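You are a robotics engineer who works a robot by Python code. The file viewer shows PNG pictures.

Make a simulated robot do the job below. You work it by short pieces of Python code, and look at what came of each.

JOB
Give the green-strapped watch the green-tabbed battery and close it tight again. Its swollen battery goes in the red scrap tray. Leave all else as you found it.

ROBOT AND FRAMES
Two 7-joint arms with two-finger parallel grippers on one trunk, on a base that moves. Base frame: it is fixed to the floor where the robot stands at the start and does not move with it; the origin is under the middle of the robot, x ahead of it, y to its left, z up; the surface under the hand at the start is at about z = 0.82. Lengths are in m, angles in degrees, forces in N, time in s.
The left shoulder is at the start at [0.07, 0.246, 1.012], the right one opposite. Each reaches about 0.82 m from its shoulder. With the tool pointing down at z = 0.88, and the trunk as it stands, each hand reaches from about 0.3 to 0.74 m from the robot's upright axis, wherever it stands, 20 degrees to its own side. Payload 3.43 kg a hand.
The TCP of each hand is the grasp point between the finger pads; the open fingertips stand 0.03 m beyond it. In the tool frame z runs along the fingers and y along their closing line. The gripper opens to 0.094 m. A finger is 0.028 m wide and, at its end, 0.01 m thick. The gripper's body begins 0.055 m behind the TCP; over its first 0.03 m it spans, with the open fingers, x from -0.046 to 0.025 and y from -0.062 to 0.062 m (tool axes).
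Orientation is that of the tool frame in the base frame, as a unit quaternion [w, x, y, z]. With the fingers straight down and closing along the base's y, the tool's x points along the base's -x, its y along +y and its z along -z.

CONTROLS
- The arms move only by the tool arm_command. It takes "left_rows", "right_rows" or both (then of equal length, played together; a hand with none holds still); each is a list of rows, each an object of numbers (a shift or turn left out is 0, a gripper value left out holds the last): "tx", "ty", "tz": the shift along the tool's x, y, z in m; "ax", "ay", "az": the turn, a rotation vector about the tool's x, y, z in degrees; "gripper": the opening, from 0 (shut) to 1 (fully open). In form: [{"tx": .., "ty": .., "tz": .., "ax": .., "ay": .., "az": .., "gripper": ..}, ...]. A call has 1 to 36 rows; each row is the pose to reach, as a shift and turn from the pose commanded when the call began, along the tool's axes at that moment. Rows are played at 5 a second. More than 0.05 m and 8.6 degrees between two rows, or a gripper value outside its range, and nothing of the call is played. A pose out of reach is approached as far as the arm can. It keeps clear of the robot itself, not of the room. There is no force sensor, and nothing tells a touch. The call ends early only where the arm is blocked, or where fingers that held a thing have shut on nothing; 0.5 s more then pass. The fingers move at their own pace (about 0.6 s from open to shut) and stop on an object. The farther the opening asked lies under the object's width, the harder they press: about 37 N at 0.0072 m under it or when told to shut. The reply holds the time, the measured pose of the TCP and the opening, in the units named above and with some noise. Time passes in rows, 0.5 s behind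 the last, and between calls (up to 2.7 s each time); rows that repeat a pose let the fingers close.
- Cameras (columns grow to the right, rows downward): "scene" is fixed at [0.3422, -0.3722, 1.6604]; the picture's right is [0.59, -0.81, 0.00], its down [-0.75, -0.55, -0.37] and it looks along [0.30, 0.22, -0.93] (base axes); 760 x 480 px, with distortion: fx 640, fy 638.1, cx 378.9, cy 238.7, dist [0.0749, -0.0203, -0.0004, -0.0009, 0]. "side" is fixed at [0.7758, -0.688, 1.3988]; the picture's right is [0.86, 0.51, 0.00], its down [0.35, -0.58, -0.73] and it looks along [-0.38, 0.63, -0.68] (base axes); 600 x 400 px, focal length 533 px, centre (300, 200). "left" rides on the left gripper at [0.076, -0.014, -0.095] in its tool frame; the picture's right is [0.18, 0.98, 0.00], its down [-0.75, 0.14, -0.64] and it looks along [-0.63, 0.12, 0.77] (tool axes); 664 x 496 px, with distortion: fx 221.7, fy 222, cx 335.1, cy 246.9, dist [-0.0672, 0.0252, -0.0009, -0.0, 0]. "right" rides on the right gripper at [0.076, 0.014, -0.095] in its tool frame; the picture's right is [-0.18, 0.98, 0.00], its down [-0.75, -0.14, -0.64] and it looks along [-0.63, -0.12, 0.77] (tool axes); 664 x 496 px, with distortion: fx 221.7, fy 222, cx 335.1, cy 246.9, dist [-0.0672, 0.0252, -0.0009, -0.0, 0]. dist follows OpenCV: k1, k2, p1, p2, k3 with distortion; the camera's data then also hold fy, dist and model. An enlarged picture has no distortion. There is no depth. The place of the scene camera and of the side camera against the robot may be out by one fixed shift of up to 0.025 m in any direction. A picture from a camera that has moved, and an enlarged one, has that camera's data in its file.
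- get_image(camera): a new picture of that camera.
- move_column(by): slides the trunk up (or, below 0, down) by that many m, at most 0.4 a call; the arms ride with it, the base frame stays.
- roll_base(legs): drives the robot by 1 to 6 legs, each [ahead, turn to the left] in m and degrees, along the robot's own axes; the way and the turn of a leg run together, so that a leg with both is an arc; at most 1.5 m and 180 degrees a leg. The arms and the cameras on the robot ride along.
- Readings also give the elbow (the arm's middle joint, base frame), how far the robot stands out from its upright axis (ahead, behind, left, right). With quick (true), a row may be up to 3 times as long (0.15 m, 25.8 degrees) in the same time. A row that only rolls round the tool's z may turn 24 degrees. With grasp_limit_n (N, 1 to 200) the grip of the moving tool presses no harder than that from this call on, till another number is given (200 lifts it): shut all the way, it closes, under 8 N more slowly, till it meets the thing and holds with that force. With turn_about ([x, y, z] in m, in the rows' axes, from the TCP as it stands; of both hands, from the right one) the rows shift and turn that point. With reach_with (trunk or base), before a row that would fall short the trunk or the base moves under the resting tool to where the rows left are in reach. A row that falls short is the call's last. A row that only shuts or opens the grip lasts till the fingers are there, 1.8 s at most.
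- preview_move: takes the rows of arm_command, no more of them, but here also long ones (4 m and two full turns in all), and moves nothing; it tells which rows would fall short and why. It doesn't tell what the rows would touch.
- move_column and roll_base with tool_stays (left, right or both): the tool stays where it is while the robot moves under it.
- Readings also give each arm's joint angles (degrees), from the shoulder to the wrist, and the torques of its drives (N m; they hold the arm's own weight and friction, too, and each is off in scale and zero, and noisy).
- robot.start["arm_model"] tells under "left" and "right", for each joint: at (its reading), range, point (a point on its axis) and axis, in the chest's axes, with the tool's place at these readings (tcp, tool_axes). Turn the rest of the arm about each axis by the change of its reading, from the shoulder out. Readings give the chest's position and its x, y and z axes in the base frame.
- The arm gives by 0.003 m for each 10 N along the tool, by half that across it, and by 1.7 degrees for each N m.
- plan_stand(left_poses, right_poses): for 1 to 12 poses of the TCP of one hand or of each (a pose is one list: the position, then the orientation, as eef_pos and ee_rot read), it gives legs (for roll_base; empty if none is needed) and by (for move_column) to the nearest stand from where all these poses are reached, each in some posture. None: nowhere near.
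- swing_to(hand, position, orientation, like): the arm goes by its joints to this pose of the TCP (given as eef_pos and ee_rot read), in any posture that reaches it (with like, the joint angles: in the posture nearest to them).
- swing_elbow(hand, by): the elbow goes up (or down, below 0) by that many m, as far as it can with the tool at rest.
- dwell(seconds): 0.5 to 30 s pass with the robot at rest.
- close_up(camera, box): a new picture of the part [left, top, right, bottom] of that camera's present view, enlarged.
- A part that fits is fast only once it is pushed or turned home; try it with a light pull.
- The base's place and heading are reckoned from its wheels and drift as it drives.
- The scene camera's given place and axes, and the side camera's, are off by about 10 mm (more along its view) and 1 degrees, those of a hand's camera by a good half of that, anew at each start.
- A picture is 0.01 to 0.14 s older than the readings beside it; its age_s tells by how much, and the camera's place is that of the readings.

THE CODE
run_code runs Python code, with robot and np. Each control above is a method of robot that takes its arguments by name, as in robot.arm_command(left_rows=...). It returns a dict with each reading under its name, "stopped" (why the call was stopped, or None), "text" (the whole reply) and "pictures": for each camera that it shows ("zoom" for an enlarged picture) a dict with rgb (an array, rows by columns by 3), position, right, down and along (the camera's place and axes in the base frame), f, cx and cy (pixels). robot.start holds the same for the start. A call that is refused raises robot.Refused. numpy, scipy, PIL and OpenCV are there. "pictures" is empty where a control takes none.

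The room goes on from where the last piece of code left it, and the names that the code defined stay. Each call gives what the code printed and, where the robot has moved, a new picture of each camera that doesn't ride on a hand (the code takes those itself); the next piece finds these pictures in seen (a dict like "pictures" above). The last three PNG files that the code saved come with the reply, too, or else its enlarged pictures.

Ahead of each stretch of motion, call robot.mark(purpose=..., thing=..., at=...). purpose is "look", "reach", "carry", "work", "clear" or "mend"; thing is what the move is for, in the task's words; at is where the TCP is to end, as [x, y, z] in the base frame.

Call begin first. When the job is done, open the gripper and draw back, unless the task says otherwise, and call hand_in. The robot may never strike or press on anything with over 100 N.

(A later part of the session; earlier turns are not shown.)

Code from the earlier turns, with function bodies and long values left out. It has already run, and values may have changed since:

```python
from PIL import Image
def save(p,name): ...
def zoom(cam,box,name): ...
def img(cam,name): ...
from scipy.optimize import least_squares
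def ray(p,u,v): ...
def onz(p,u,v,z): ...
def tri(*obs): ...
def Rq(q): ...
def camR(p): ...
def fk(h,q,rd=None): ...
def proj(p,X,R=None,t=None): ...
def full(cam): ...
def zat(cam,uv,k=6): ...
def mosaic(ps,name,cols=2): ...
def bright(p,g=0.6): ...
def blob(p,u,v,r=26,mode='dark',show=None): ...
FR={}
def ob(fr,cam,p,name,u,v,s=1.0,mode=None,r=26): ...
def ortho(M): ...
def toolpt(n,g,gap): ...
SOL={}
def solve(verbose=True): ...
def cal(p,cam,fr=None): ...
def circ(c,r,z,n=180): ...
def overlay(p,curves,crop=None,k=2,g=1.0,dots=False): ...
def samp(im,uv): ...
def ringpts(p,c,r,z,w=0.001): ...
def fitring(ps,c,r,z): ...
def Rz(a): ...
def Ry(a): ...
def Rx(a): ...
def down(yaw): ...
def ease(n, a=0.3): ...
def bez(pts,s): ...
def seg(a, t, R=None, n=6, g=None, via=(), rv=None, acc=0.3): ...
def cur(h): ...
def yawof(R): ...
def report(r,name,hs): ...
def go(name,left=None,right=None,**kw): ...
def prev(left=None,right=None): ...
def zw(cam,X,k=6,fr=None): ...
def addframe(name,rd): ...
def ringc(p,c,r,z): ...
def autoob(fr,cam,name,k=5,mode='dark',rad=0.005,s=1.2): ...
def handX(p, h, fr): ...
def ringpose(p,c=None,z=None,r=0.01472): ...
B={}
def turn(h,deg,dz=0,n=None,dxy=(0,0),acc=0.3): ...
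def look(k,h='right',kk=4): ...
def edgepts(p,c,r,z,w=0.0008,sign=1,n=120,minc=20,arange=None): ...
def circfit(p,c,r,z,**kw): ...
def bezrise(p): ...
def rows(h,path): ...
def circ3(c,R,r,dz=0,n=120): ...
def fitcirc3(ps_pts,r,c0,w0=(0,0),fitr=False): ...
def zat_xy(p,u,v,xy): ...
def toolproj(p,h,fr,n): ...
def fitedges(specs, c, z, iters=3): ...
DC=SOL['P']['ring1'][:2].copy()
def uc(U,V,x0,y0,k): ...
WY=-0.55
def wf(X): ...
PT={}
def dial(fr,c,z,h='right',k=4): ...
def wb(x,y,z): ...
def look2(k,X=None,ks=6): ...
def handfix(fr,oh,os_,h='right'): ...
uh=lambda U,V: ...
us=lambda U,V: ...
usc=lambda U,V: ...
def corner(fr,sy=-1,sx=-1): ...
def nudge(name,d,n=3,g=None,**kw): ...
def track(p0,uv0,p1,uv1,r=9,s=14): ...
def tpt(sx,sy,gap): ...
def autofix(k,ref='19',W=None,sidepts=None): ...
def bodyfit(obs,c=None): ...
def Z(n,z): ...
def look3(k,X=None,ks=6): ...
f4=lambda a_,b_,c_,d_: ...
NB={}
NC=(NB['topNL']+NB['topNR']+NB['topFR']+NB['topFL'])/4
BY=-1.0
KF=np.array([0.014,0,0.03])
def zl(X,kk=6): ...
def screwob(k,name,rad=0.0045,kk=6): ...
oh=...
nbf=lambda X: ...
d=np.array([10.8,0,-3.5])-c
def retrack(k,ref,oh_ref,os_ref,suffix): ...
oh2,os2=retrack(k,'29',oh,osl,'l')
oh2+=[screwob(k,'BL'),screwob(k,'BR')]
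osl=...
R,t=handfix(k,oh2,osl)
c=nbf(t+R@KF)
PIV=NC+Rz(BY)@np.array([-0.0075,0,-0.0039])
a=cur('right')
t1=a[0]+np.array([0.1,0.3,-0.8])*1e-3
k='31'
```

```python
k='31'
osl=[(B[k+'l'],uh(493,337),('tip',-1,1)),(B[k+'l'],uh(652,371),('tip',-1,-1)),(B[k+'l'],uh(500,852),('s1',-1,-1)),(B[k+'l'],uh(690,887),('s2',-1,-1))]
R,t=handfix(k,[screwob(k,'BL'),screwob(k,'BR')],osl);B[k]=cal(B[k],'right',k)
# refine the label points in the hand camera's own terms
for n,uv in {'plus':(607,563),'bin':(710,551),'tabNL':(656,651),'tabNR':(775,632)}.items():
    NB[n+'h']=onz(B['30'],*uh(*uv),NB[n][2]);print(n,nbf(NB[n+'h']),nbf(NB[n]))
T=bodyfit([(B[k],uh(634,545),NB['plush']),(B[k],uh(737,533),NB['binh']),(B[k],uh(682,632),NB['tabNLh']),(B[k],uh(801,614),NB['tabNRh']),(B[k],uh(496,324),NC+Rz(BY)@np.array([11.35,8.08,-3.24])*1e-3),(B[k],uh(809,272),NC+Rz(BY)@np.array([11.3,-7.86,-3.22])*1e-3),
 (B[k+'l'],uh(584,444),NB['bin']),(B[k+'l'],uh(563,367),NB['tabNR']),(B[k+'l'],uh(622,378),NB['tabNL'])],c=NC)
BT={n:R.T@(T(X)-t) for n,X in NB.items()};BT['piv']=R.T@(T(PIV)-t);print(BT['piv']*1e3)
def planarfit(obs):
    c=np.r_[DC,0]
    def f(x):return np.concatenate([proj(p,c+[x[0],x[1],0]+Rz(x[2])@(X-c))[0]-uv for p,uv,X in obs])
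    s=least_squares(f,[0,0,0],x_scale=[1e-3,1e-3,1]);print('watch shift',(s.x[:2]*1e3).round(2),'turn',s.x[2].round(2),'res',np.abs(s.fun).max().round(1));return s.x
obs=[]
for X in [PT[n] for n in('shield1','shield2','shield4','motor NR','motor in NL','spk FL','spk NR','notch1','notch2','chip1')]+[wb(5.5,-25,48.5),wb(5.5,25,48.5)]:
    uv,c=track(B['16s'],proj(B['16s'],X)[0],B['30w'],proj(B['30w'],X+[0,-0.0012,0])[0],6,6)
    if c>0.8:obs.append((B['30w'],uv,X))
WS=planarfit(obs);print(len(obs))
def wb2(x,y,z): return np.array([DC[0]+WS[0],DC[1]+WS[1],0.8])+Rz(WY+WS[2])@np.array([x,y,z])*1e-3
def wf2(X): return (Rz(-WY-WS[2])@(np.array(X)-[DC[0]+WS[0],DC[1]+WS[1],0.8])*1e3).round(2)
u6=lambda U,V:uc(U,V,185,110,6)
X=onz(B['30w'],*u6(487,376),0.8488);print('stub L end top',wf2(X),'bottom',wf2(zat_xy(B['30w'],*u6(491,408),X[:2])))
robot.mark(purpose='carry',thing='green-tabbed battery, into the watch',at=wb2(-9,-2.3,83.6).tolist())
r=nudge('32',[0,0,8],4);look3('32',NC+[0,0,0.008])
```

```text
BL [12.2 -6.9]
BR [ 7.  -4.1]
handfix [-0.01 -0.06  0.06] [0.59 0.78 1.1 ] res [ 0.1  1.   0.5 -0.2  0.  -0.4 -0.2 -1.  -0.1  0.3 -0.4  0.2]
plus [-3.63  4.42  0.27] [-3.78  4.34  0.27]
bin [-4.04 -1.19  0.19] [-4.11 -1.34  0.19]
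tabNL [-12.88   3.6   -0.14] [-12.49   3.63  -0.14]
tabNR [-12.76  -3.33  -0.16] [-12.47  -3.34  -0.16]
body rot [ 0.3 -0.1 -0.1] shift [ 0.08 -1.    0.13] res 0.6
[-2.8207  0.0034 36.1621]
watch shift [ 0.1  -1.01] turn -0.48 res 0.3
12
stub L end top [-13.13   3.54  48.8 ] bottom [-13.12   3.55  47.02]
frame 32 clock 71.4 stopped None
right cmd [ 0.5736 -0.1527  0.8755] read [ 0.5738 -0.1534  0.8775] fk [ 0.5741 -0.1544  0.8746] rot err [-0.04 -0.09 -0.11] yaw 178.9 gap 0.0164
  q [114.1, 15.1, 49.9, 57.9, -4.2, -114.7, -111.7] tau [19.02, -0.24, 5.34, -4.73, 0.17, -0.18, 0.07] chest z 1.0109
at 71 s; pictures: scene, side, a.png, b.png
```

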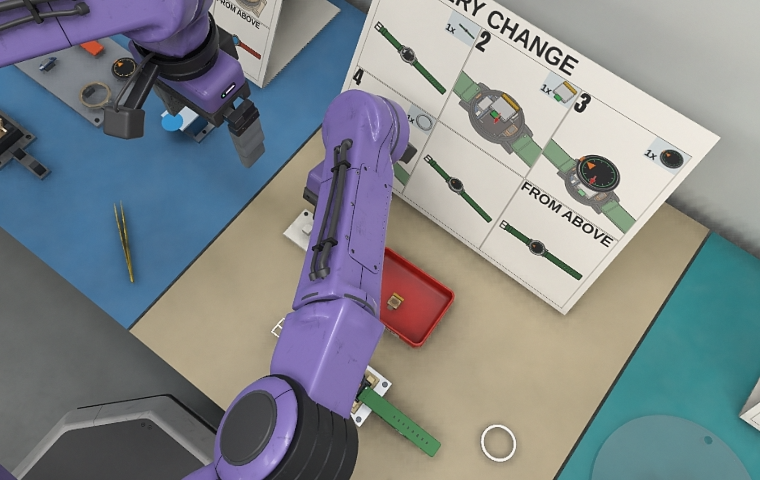

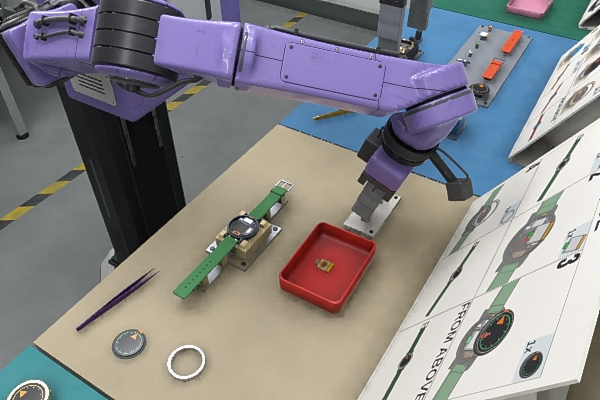

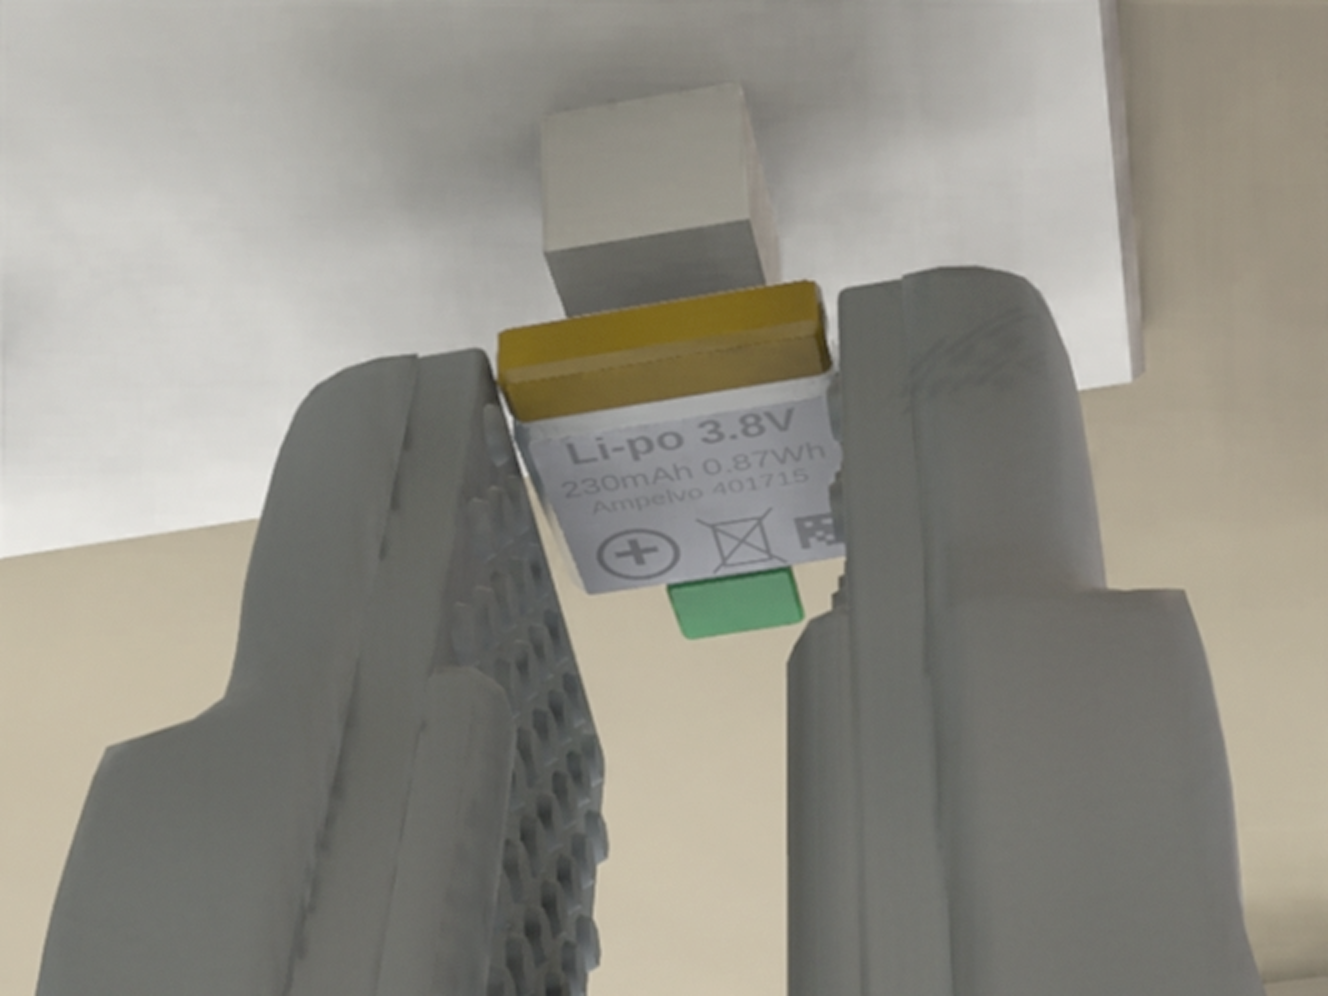

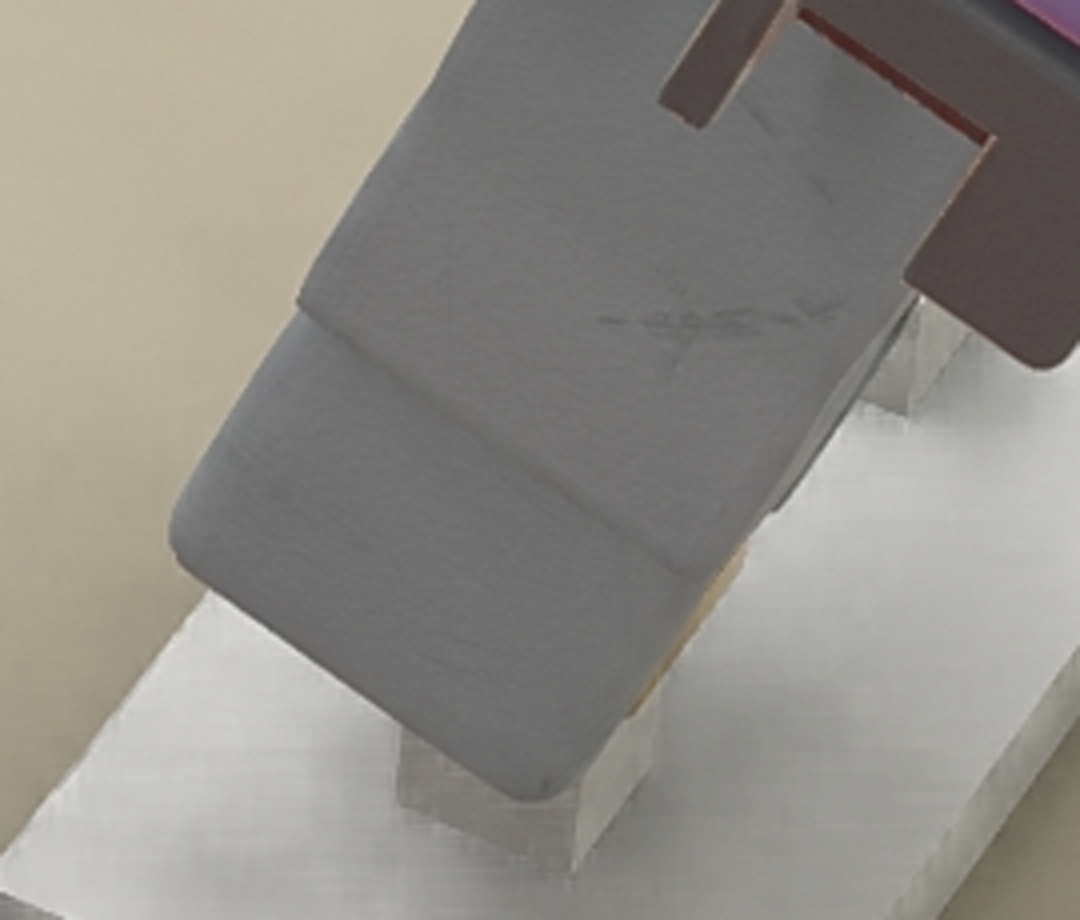

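```python
RV=down(180+WY+WS[2]+0.1)
th=wb2(-11.0,-2.35,54.5)-RV@BT['piv'];a=cur('right')
path=seg(a,th,RV,n=13,via=[a[0]+[0,0,0.05],th+[0,0,0.04]],acc=0.35)
for t,R,g in path:print(t+R@BT['piv'],end=' ')
pr=prev(right=path)
if 'every row' in pr['text']:
    r=go('33',right=path);look3('33',wb2(-2,-2,52))
```

```text
[ 0.5592 -0.1526  0.8445] [ 0.5585 -0.1537  0.85  ] [ 0.5545 -0.1577  0.8581] [ 0.5444 -0.1675  0.8673] [ 0.5264 -0.1843  0.8756] [ 0.504  -0.205   0.8805] [ 0.4803 -0.2268  0.8819] [ 0.4581 -0.2474  0.8797] [ 0.4403 -0.264   0.8741] [ 0.4305 -0.2735  0.8671] [ 0.4268 -0.2775  0.8607] [ 0.4261 -0.2785  0.8562] [ 0.4262 -0.2786  0.8545] every row is in reach
frame 33 clock 74.4 stopped None
right cmd [ 0.429  -0.2786  0.8907] read [ 0.4286 -0.2782  0.8914] fk [ 0.4284 -0.2784  0.8906] rot err [-0.01  0.12 -0.26] yaw 178.8 gap 0.0164
  q [145.7, 61.9, 39.8, 119.5, -39.4, -96.8, -104.5] tau [10.17, -4.83, 7.28, -2.44, -0.15, 0.11, 0.07] chest z 1.0108
at 74 s; pictures: scene, side, a.png, b.png
```

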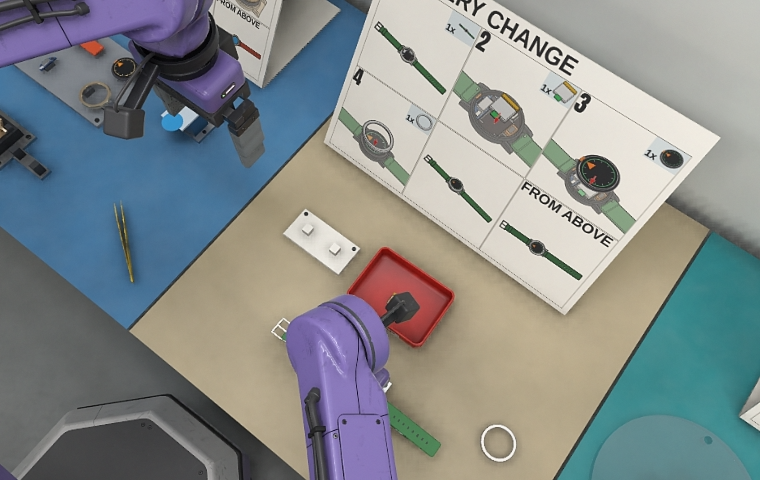

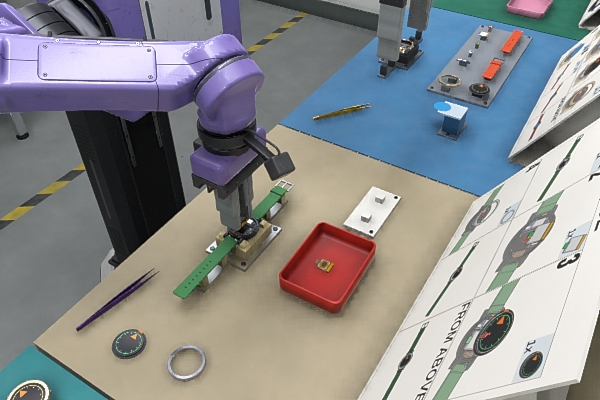

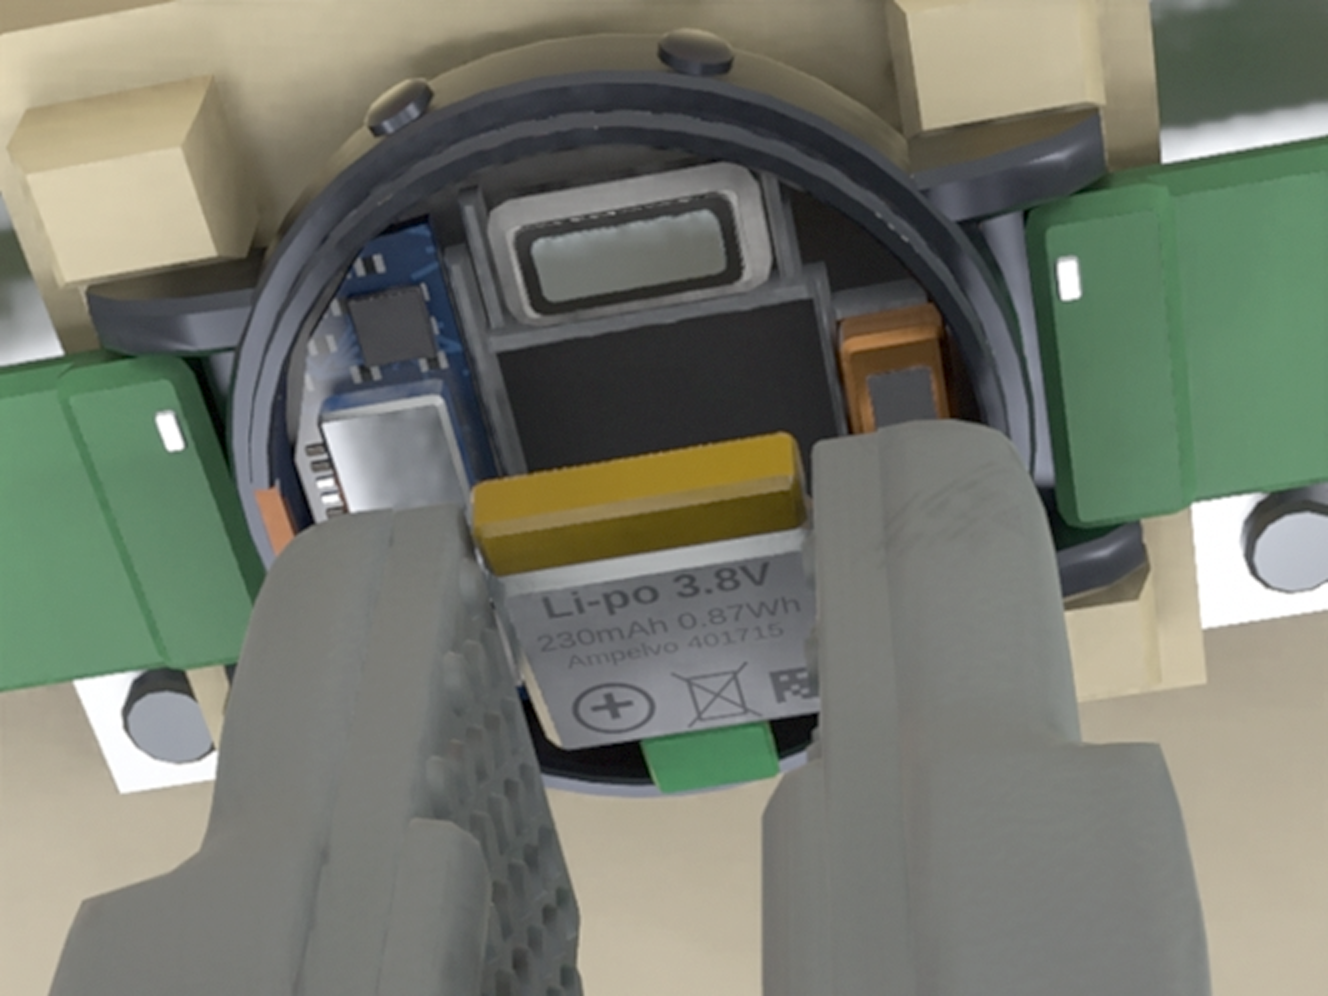

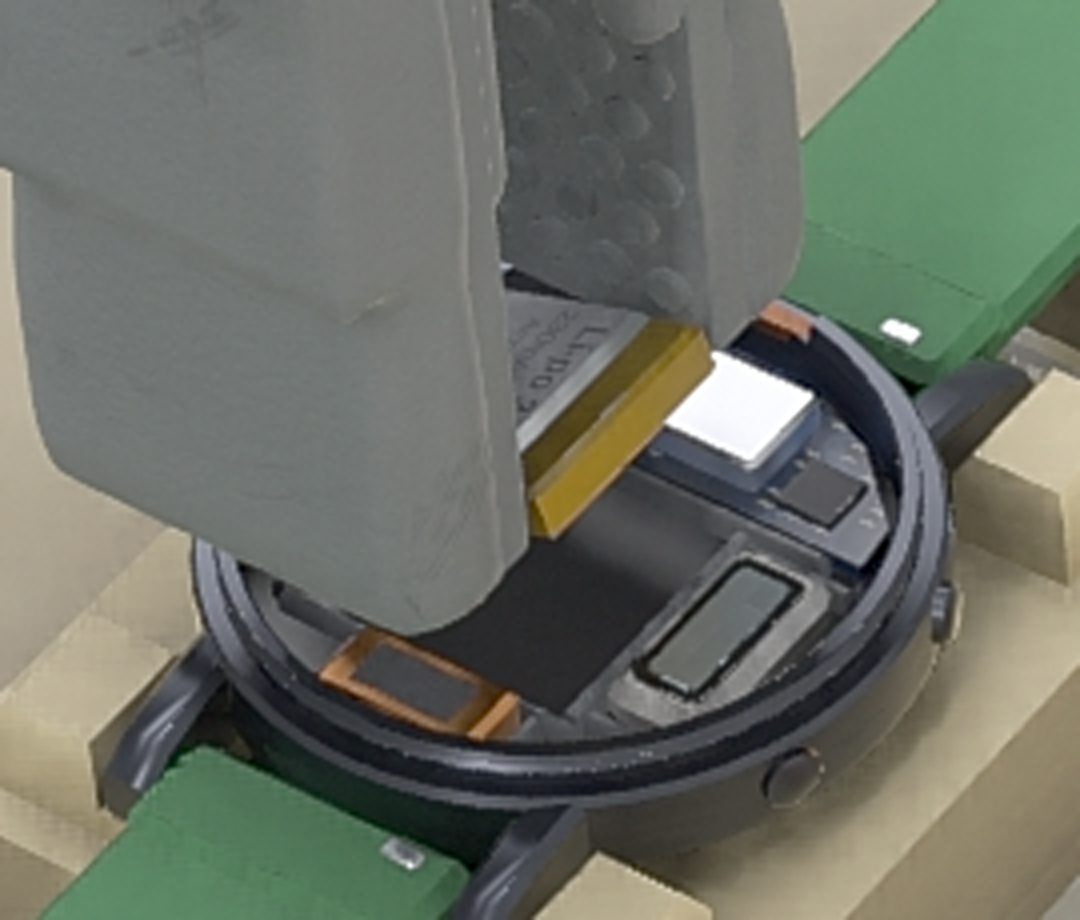

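```python
k='33'
def M(X): return wb2(*wf(X))
oh=[(B[k],uh(441,399),M(Z('shield2',51.0))),(B[k],uh(324,419),M(Z('shield1',51.0))),(B[k],uh(865,376),M(PT['motor in FL'])),(B[k],uh(419,288),M(PT['chip2'])),(B[k],uh(256,491),M(PT['notch1'])),(B[k],uh(429,224),M(PT['pcb FR']))]
osd=[(B[k+'s'],us(719,351),('tip',1,-1)),(B[k+'s'],us(529,548),('tip',1,1))]
R,t=handfix(k,oh,osd);B[k]=cal(B[k],'right',k)
print('piv',wf2(t+R@BT['piv']),'tip',wf2(t+R@KF),'yaw',yawof(R)-180-WY-WS[2])
for n,uv in {'plus':(613,707),'bin':(717,695)}.items():print(n,proj(B[k],t+R@BT[n+'h'])[0]-uh(*uv))
for n,(U,V,z) in {'+y floor edge far':(499,358,47),'+y floor edge near':(528,468,47),'-y floor edge far':(811,305,47),'-y floor edge near':(835,432,47),'far rib top inner L':(510,351,48.8),'far rib top inner R':(800,300,48.8)}.items():print(n,wf2(onz(B[k],*uh(U,V),0.8+z/1e3)))
box=lambda z:np.array([wb2(x,y,z) for x,y in[(-12.6,-11.15),(7.4,-11.15),(7.4,6.45),(-12.6,6.45),(-12.6,-11.15)]])
Image.fromarray(overlay(B[k],[box(48.8),circ(wb2(0,0,0),0.0193,0.8528)],(200,70,480,280),5,g=0.55)).save('a.png')
Image.fromarray(overlay(B[k],[],(200,70,480,280),5,g=0.55)).save('b.png')
```

```text
handfix [ 0.02 -0.01  0.03] [0.82 0.45 1.06] res [-0.7  1.3 -0.5  0.2  1.4 -0.3  0.9  0.4  0.7 -0.4 -0.8 -0.1 -1.4  0.8 -0.6 -0.7]
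piv [-10.76  -1.66  55.7 ] tip [ 6.07 -1.69 61.83] yaw -0.12338425547014642
plus [-0.3595 -0.1646]
bin [-0.6296 -0.4163]
+y floor edge far [ 5.89  6.49 47.  ]
+y floor edge near [-0.99  6.53 47.  ]
-y floor edge far [  5.88 -10.79  47.  ]
-y floor edge near [ -1.89 -10.83  47.  ]
far rib top inner L [ 7.06  5.45 48.8 ]
far rib top inner R [  7.14 -10.39  48.8 ]
at 74 s; pictures: a.png, b.png
```

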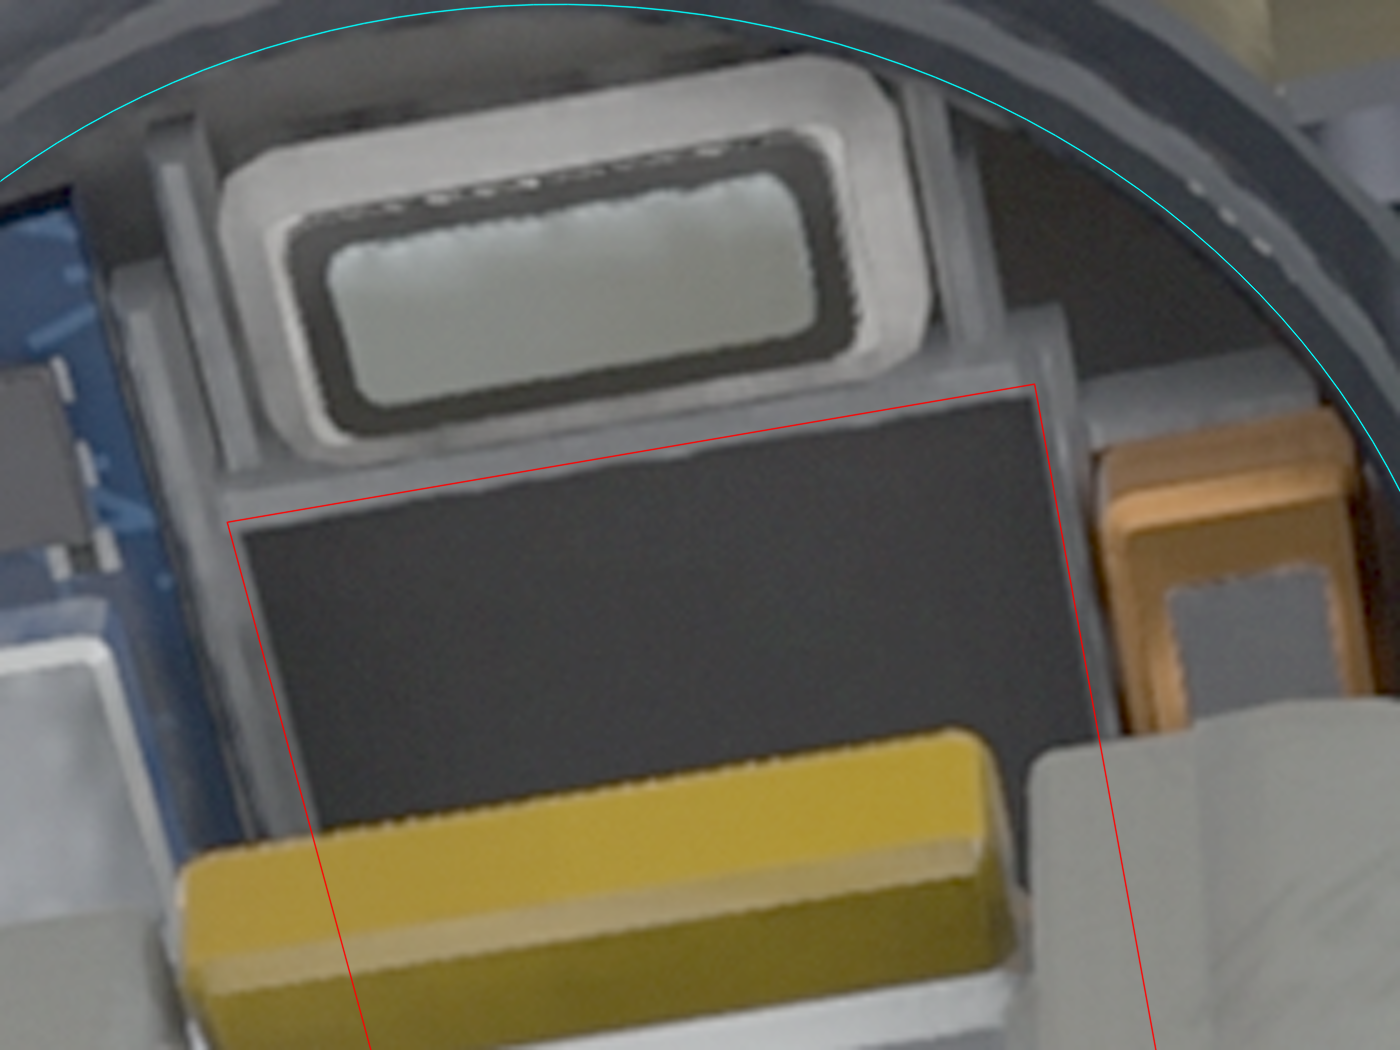

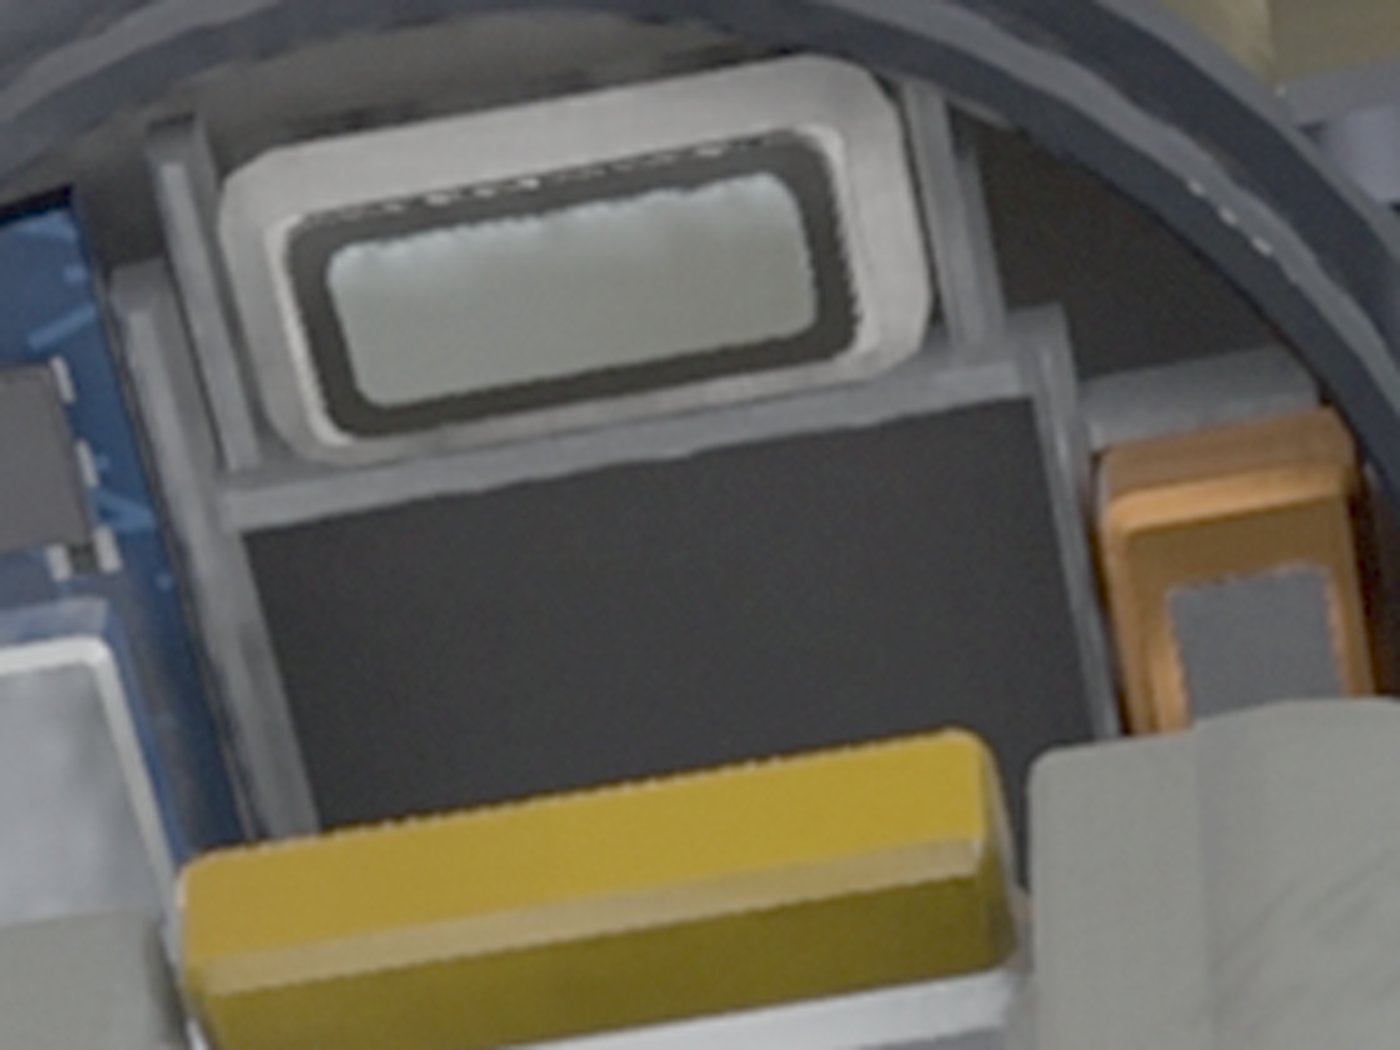

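```python
REF2=[M(Z('shield2',51.0)),M(Z('shield1',51.0)),M(PT['chip2']),M(PT['chip1']),M(PT['pcb FR']),wb2(10.3,3,51.2),wb2(14,3,51.2),wb2(10.3,-7.6,51.2),wb2(14,-7.6,51.2),wb2(7.2,-11,48.8),wb2(7.2,6.4,48.8),wb2(5.5,-25,48.5),wb2(5.5,25,48.5)]
SPT=[(BT['goldFL']+BT['topFL'])/2+np.array([0,0.001,0]),BT['topFL']*0.6+BT['topNR']*0.2+BT['topFR']*0.2,np.array([0.010,-0.0089,0.022]),np.array([0.010,-0.0089,0.012]),np.array([0.009,0.0225,0.005])]
def autofix2(k,ref):
    oh=[];os_=[]
    for X in REF2:
        uv,c=track(B[ref],proj(B[ref],X)[0],B[k],proj(B[k],X)[0],11,18)
        if c>0.85:oh.append((B[k],uv,X))
    R0_,t0=SOL['H'][(ref,'right')];R1,t1=FR[k]['right']['R'],FR[k]['right']['t']
    for n in SPT:
        uv,c=track(B[ref+'s'],proj(B[ref+'s'],t0+R0_@n)[0],B[k+'s'],proj(B[k+'s'],t1+R1@n)[0],8,7)
        if c>0.8:os_.append((B[k+'s'],uv,n))
    print(len(oh),len(os_));R,t=handfix(k,oh,os_);B[k]=cal(B[k],'right',k)
    print('piv',wf2(t+R@BT['piv']),'tip',wf2(t+R@KF),'yaw',round(yawof(R)-180-WY-WS[2],2))
    for n in('plush','binh','goldFR'):
        uv0=proj(B[k],t+R@BT[n])[0];R0_,t0=SOL['H'][('33','right')];uv,c=track(B['33'],proj(B['33'],t0+R0_@BT[n])[0],B[k],uv0,11,10);print('slip px',n,(uv-uv0).round(1),round(c,2))
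r=nudge('34',[-0.7,-0.3,-6.1],4);look3('34',wb2(-2,-2,52));autofix2('34','33')
```

```text
frame 34 clock 75.6 stopped None
right cmd [ 0.4283 -0.2789  0.8846] read [ 0.4291 -0.2788  0.8847] fk [ 0.4283 -0.2797  0.8844] rot err [-0.1   0.1  -0.16] yaw 178.9 gap 0.0164
  q [145.1, 62.2, 39.5, 119.8, -40.6, -96.1, -104.8] tau [10.3, -5.83, 7.49, -2.64, -0.18, 0.1, 0.05] chest z 1.0108
13 2
handfix [ 0.02 -0.01  0.01] [0.31 0.72 0.65] res [-0.1  0.1 -0.1 -0.1 -0.1 -0.   0.   0.1  0.1 -0.1  0.1 -0.1 -0.1 -0.2  0.  -0.  -0.   0.1 -0.1 -0.   0.2  0.2  0.2 -0.1 -0.1 -0.1 -0.3  0.4  0.   0.1]
piv [-11.19  -2.51  48.95] tip [ 5.64 -2.52 55.09] yaw -0.05
slip px plush [0.2 0.2] 1.0
slip px binh [0.2 0.2] 0.99
slip px goldFR [0.5 0.2] 0.97
at 76 s; pictures: scene, side, a.png, b.png
```

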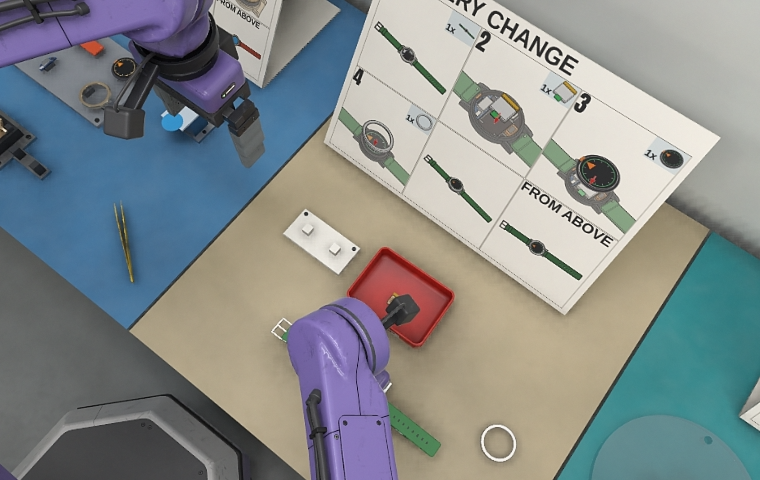

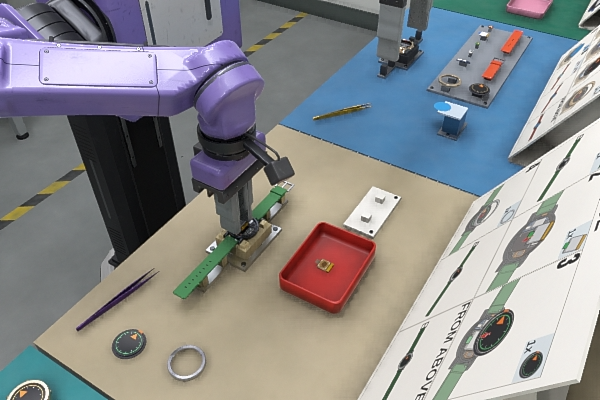

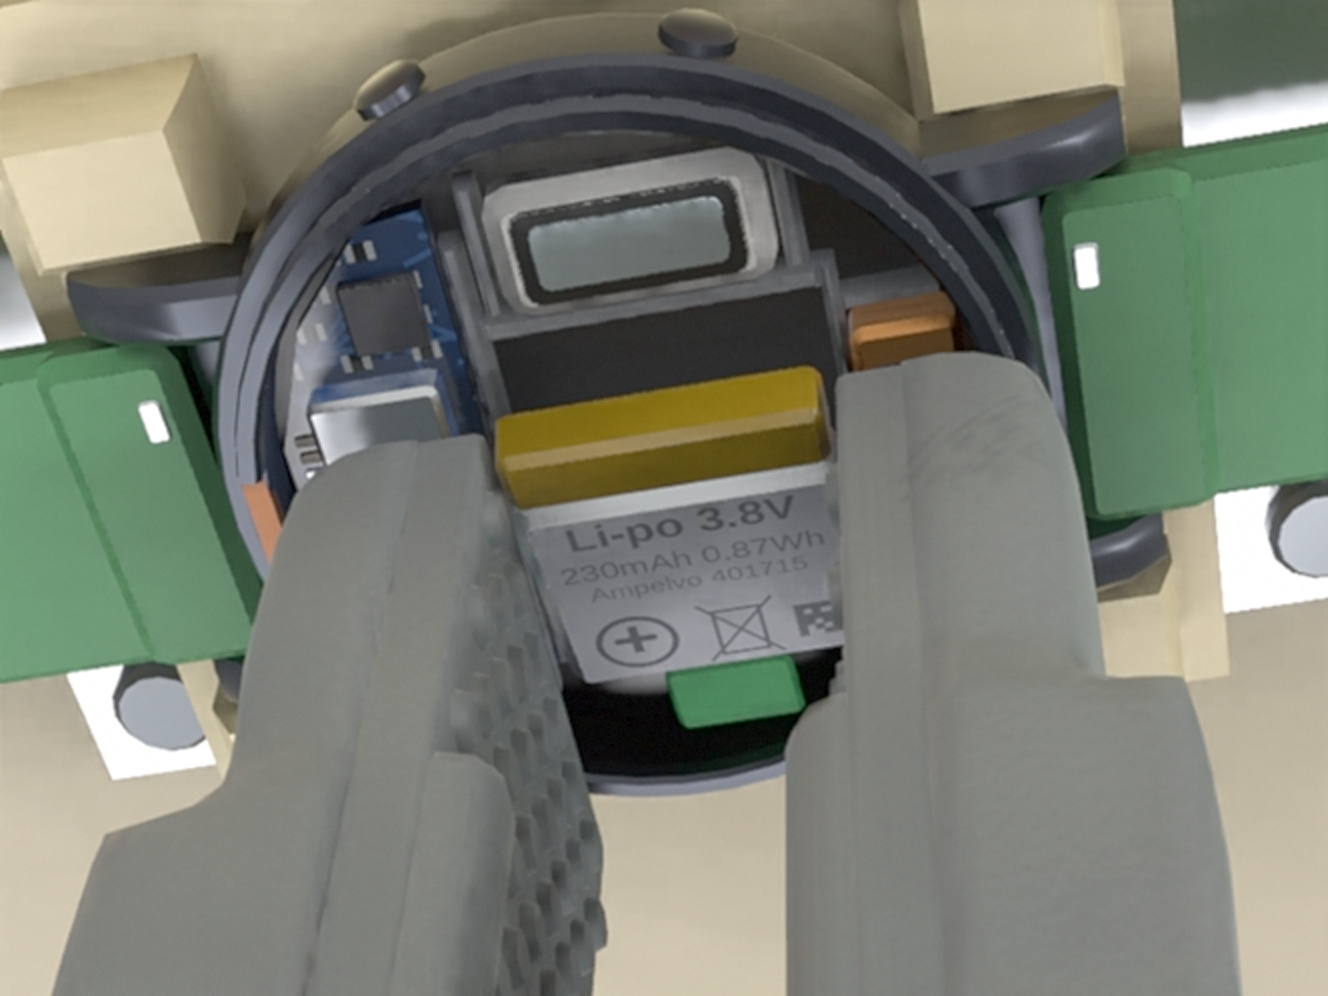

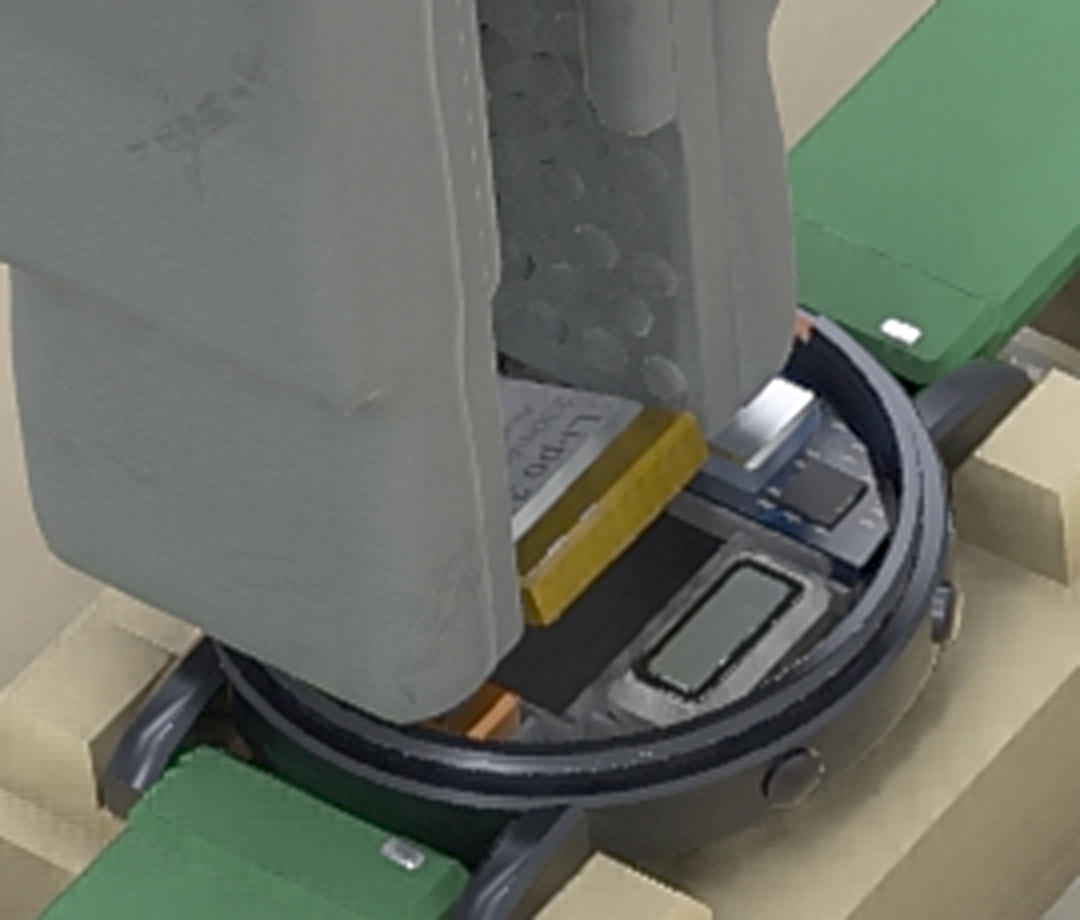

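```python
r=nudge('35',[-0.6,0.3,-0.2],2);look3('35',wb2(-2,-2,52));autofix2('35','34')
```

```text
frame 35 clock 76.1 stopped None
right cmd [ 0.4277 -0.2786  0.8844] read [ 0.4292 -0.2788  0.8846] fk [ 0.4282 -0.2792  0.8838] rot err [-0.1   0.15 -0.15] yaw 178.9 gap 0.0164
  q [145.0, 62.1, 39.5, 119.8, -40.6, -96.0, -104.8] tau [10.54, -5.15, 7.25, -2.58, -0.15, 0.06, 0.04] chest z 1.0108
13 4
handfix [ 0.   -0.03  0.  ] [0.47 0.39 1.03] res [ 0.1 -0.1  0.   0.1  0.   0.   0.  -0.1 -0.1  0.   0.1 -0.2  0.  -0.   0.  -0.1  0.1 -0.1 -0.1 -0.1 -0.1 -0.1  0.2 -0.1 -0.  -0.1 -0.1  0.1 -0.1  0.1  0.2
  0.7  0.2  0.6]
piv [-11.11  -2.51  48.87] tip [ 5.72 -2.51 55.  ] yaw -0.05
slip px plush [0.2 0.2] 0.99
slip px binh [0.2 0.2] 0.98
slip px goldFR [0.5 0.2] 0.96
at 76 s; pictures: scene, side, a.png, b.png
```

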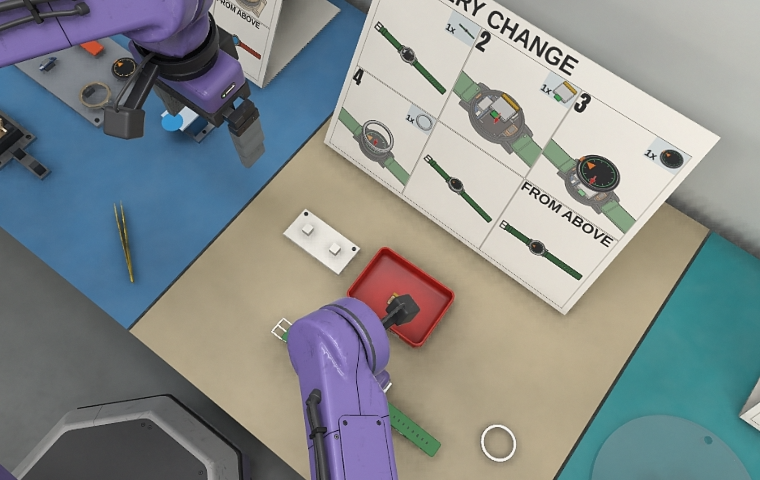

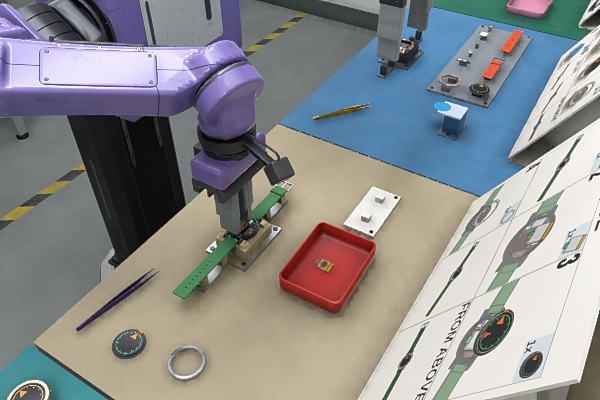

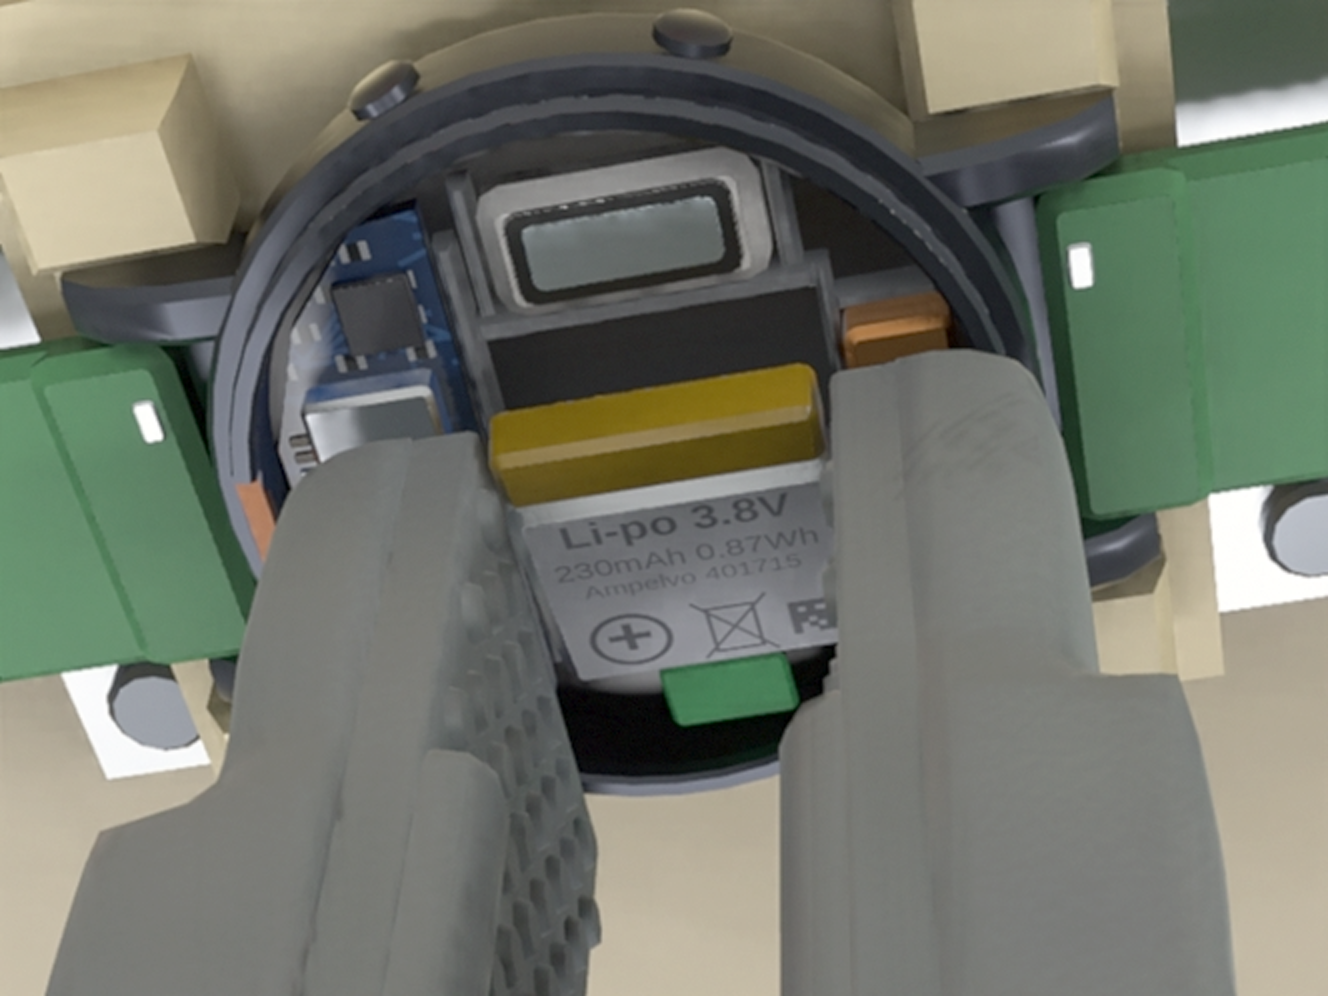

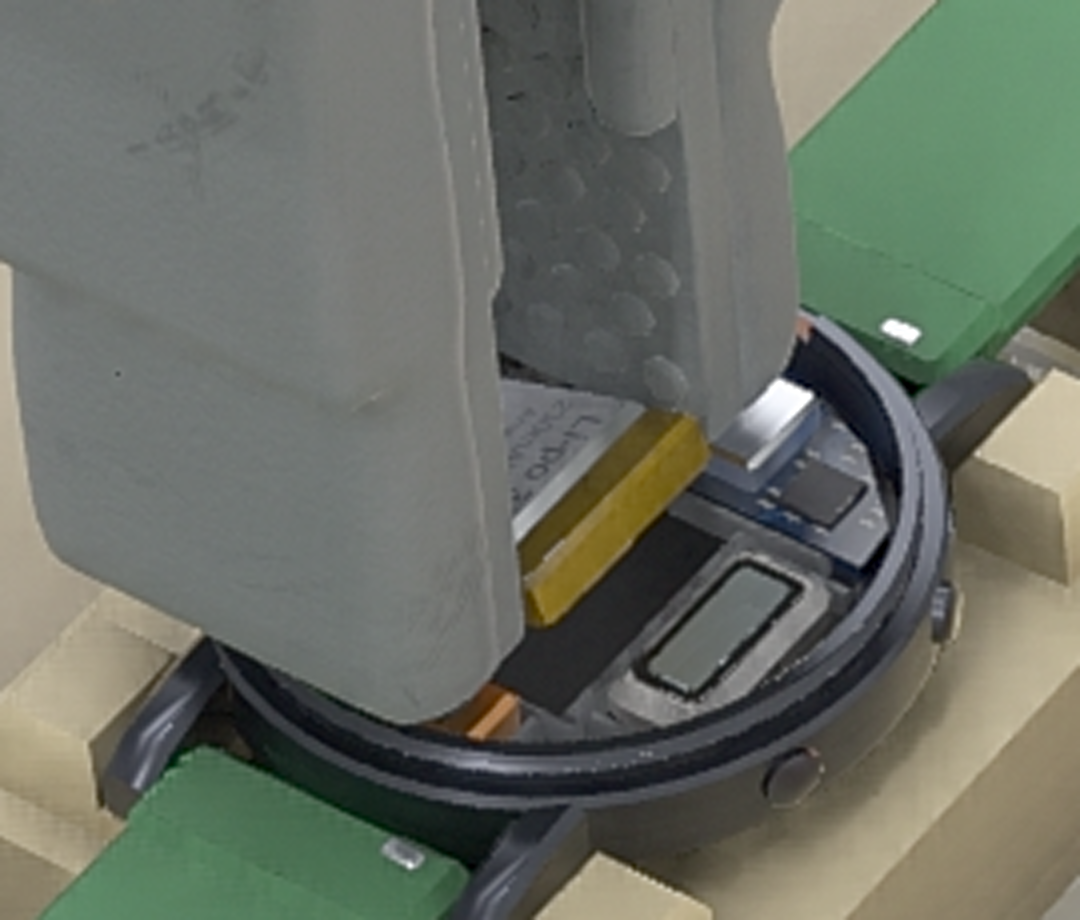

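```python
r=nudge('36',[-0.4,0.15,-0.6],4);look3('36',wb2(-2,-2,52));autofix2('36','34')
```

```text
frame 36 clock 77.0 stopped None
right cmd [ 0.4273 -0.2784  0.8838] read [ 0.4288 -0.2784  0.8842] fk [ 0.428  -0.2788  0.8836] rot err [-0.1   0.11 -0.18] yaw 178.9 gap 0.0164
  q [145.0, 62.1, 39.5, 119.9, -40.7, -95.9, -104.7] tau [10.16, -4.96, 7.38, -2.92, -0.17, 0.06, 0.0] chest z 1.0108
13 4
handfix [ 0.01 -0.02  0.02] [0.41 0.38 0.82] res [-0.  -0.1 -0.1  0.   0.1  0.1  0.1  0.1 -0.  -0.1  0.  -0.1  0.2  0.1  0.1 -0.1  0.1 -0.2 -0.1 -0.2 -0.2  0.   0.1 -0.2  0.1  0.2 -0.   0.1 -0.   0.1 -0.
  0.4 -0.   0.3]
piv [-11.46  -2.12  48.44] tip [ 5.37 -2.12 54.57] yaw -0.06
slip px plush [0.2 0.2] 1.0
slip px binh [0.2 0.2] 0.99
slip px goldFR [0.5 0.5] 0.97
at 77 s; pictures: scene, side, a.png, b.png
```

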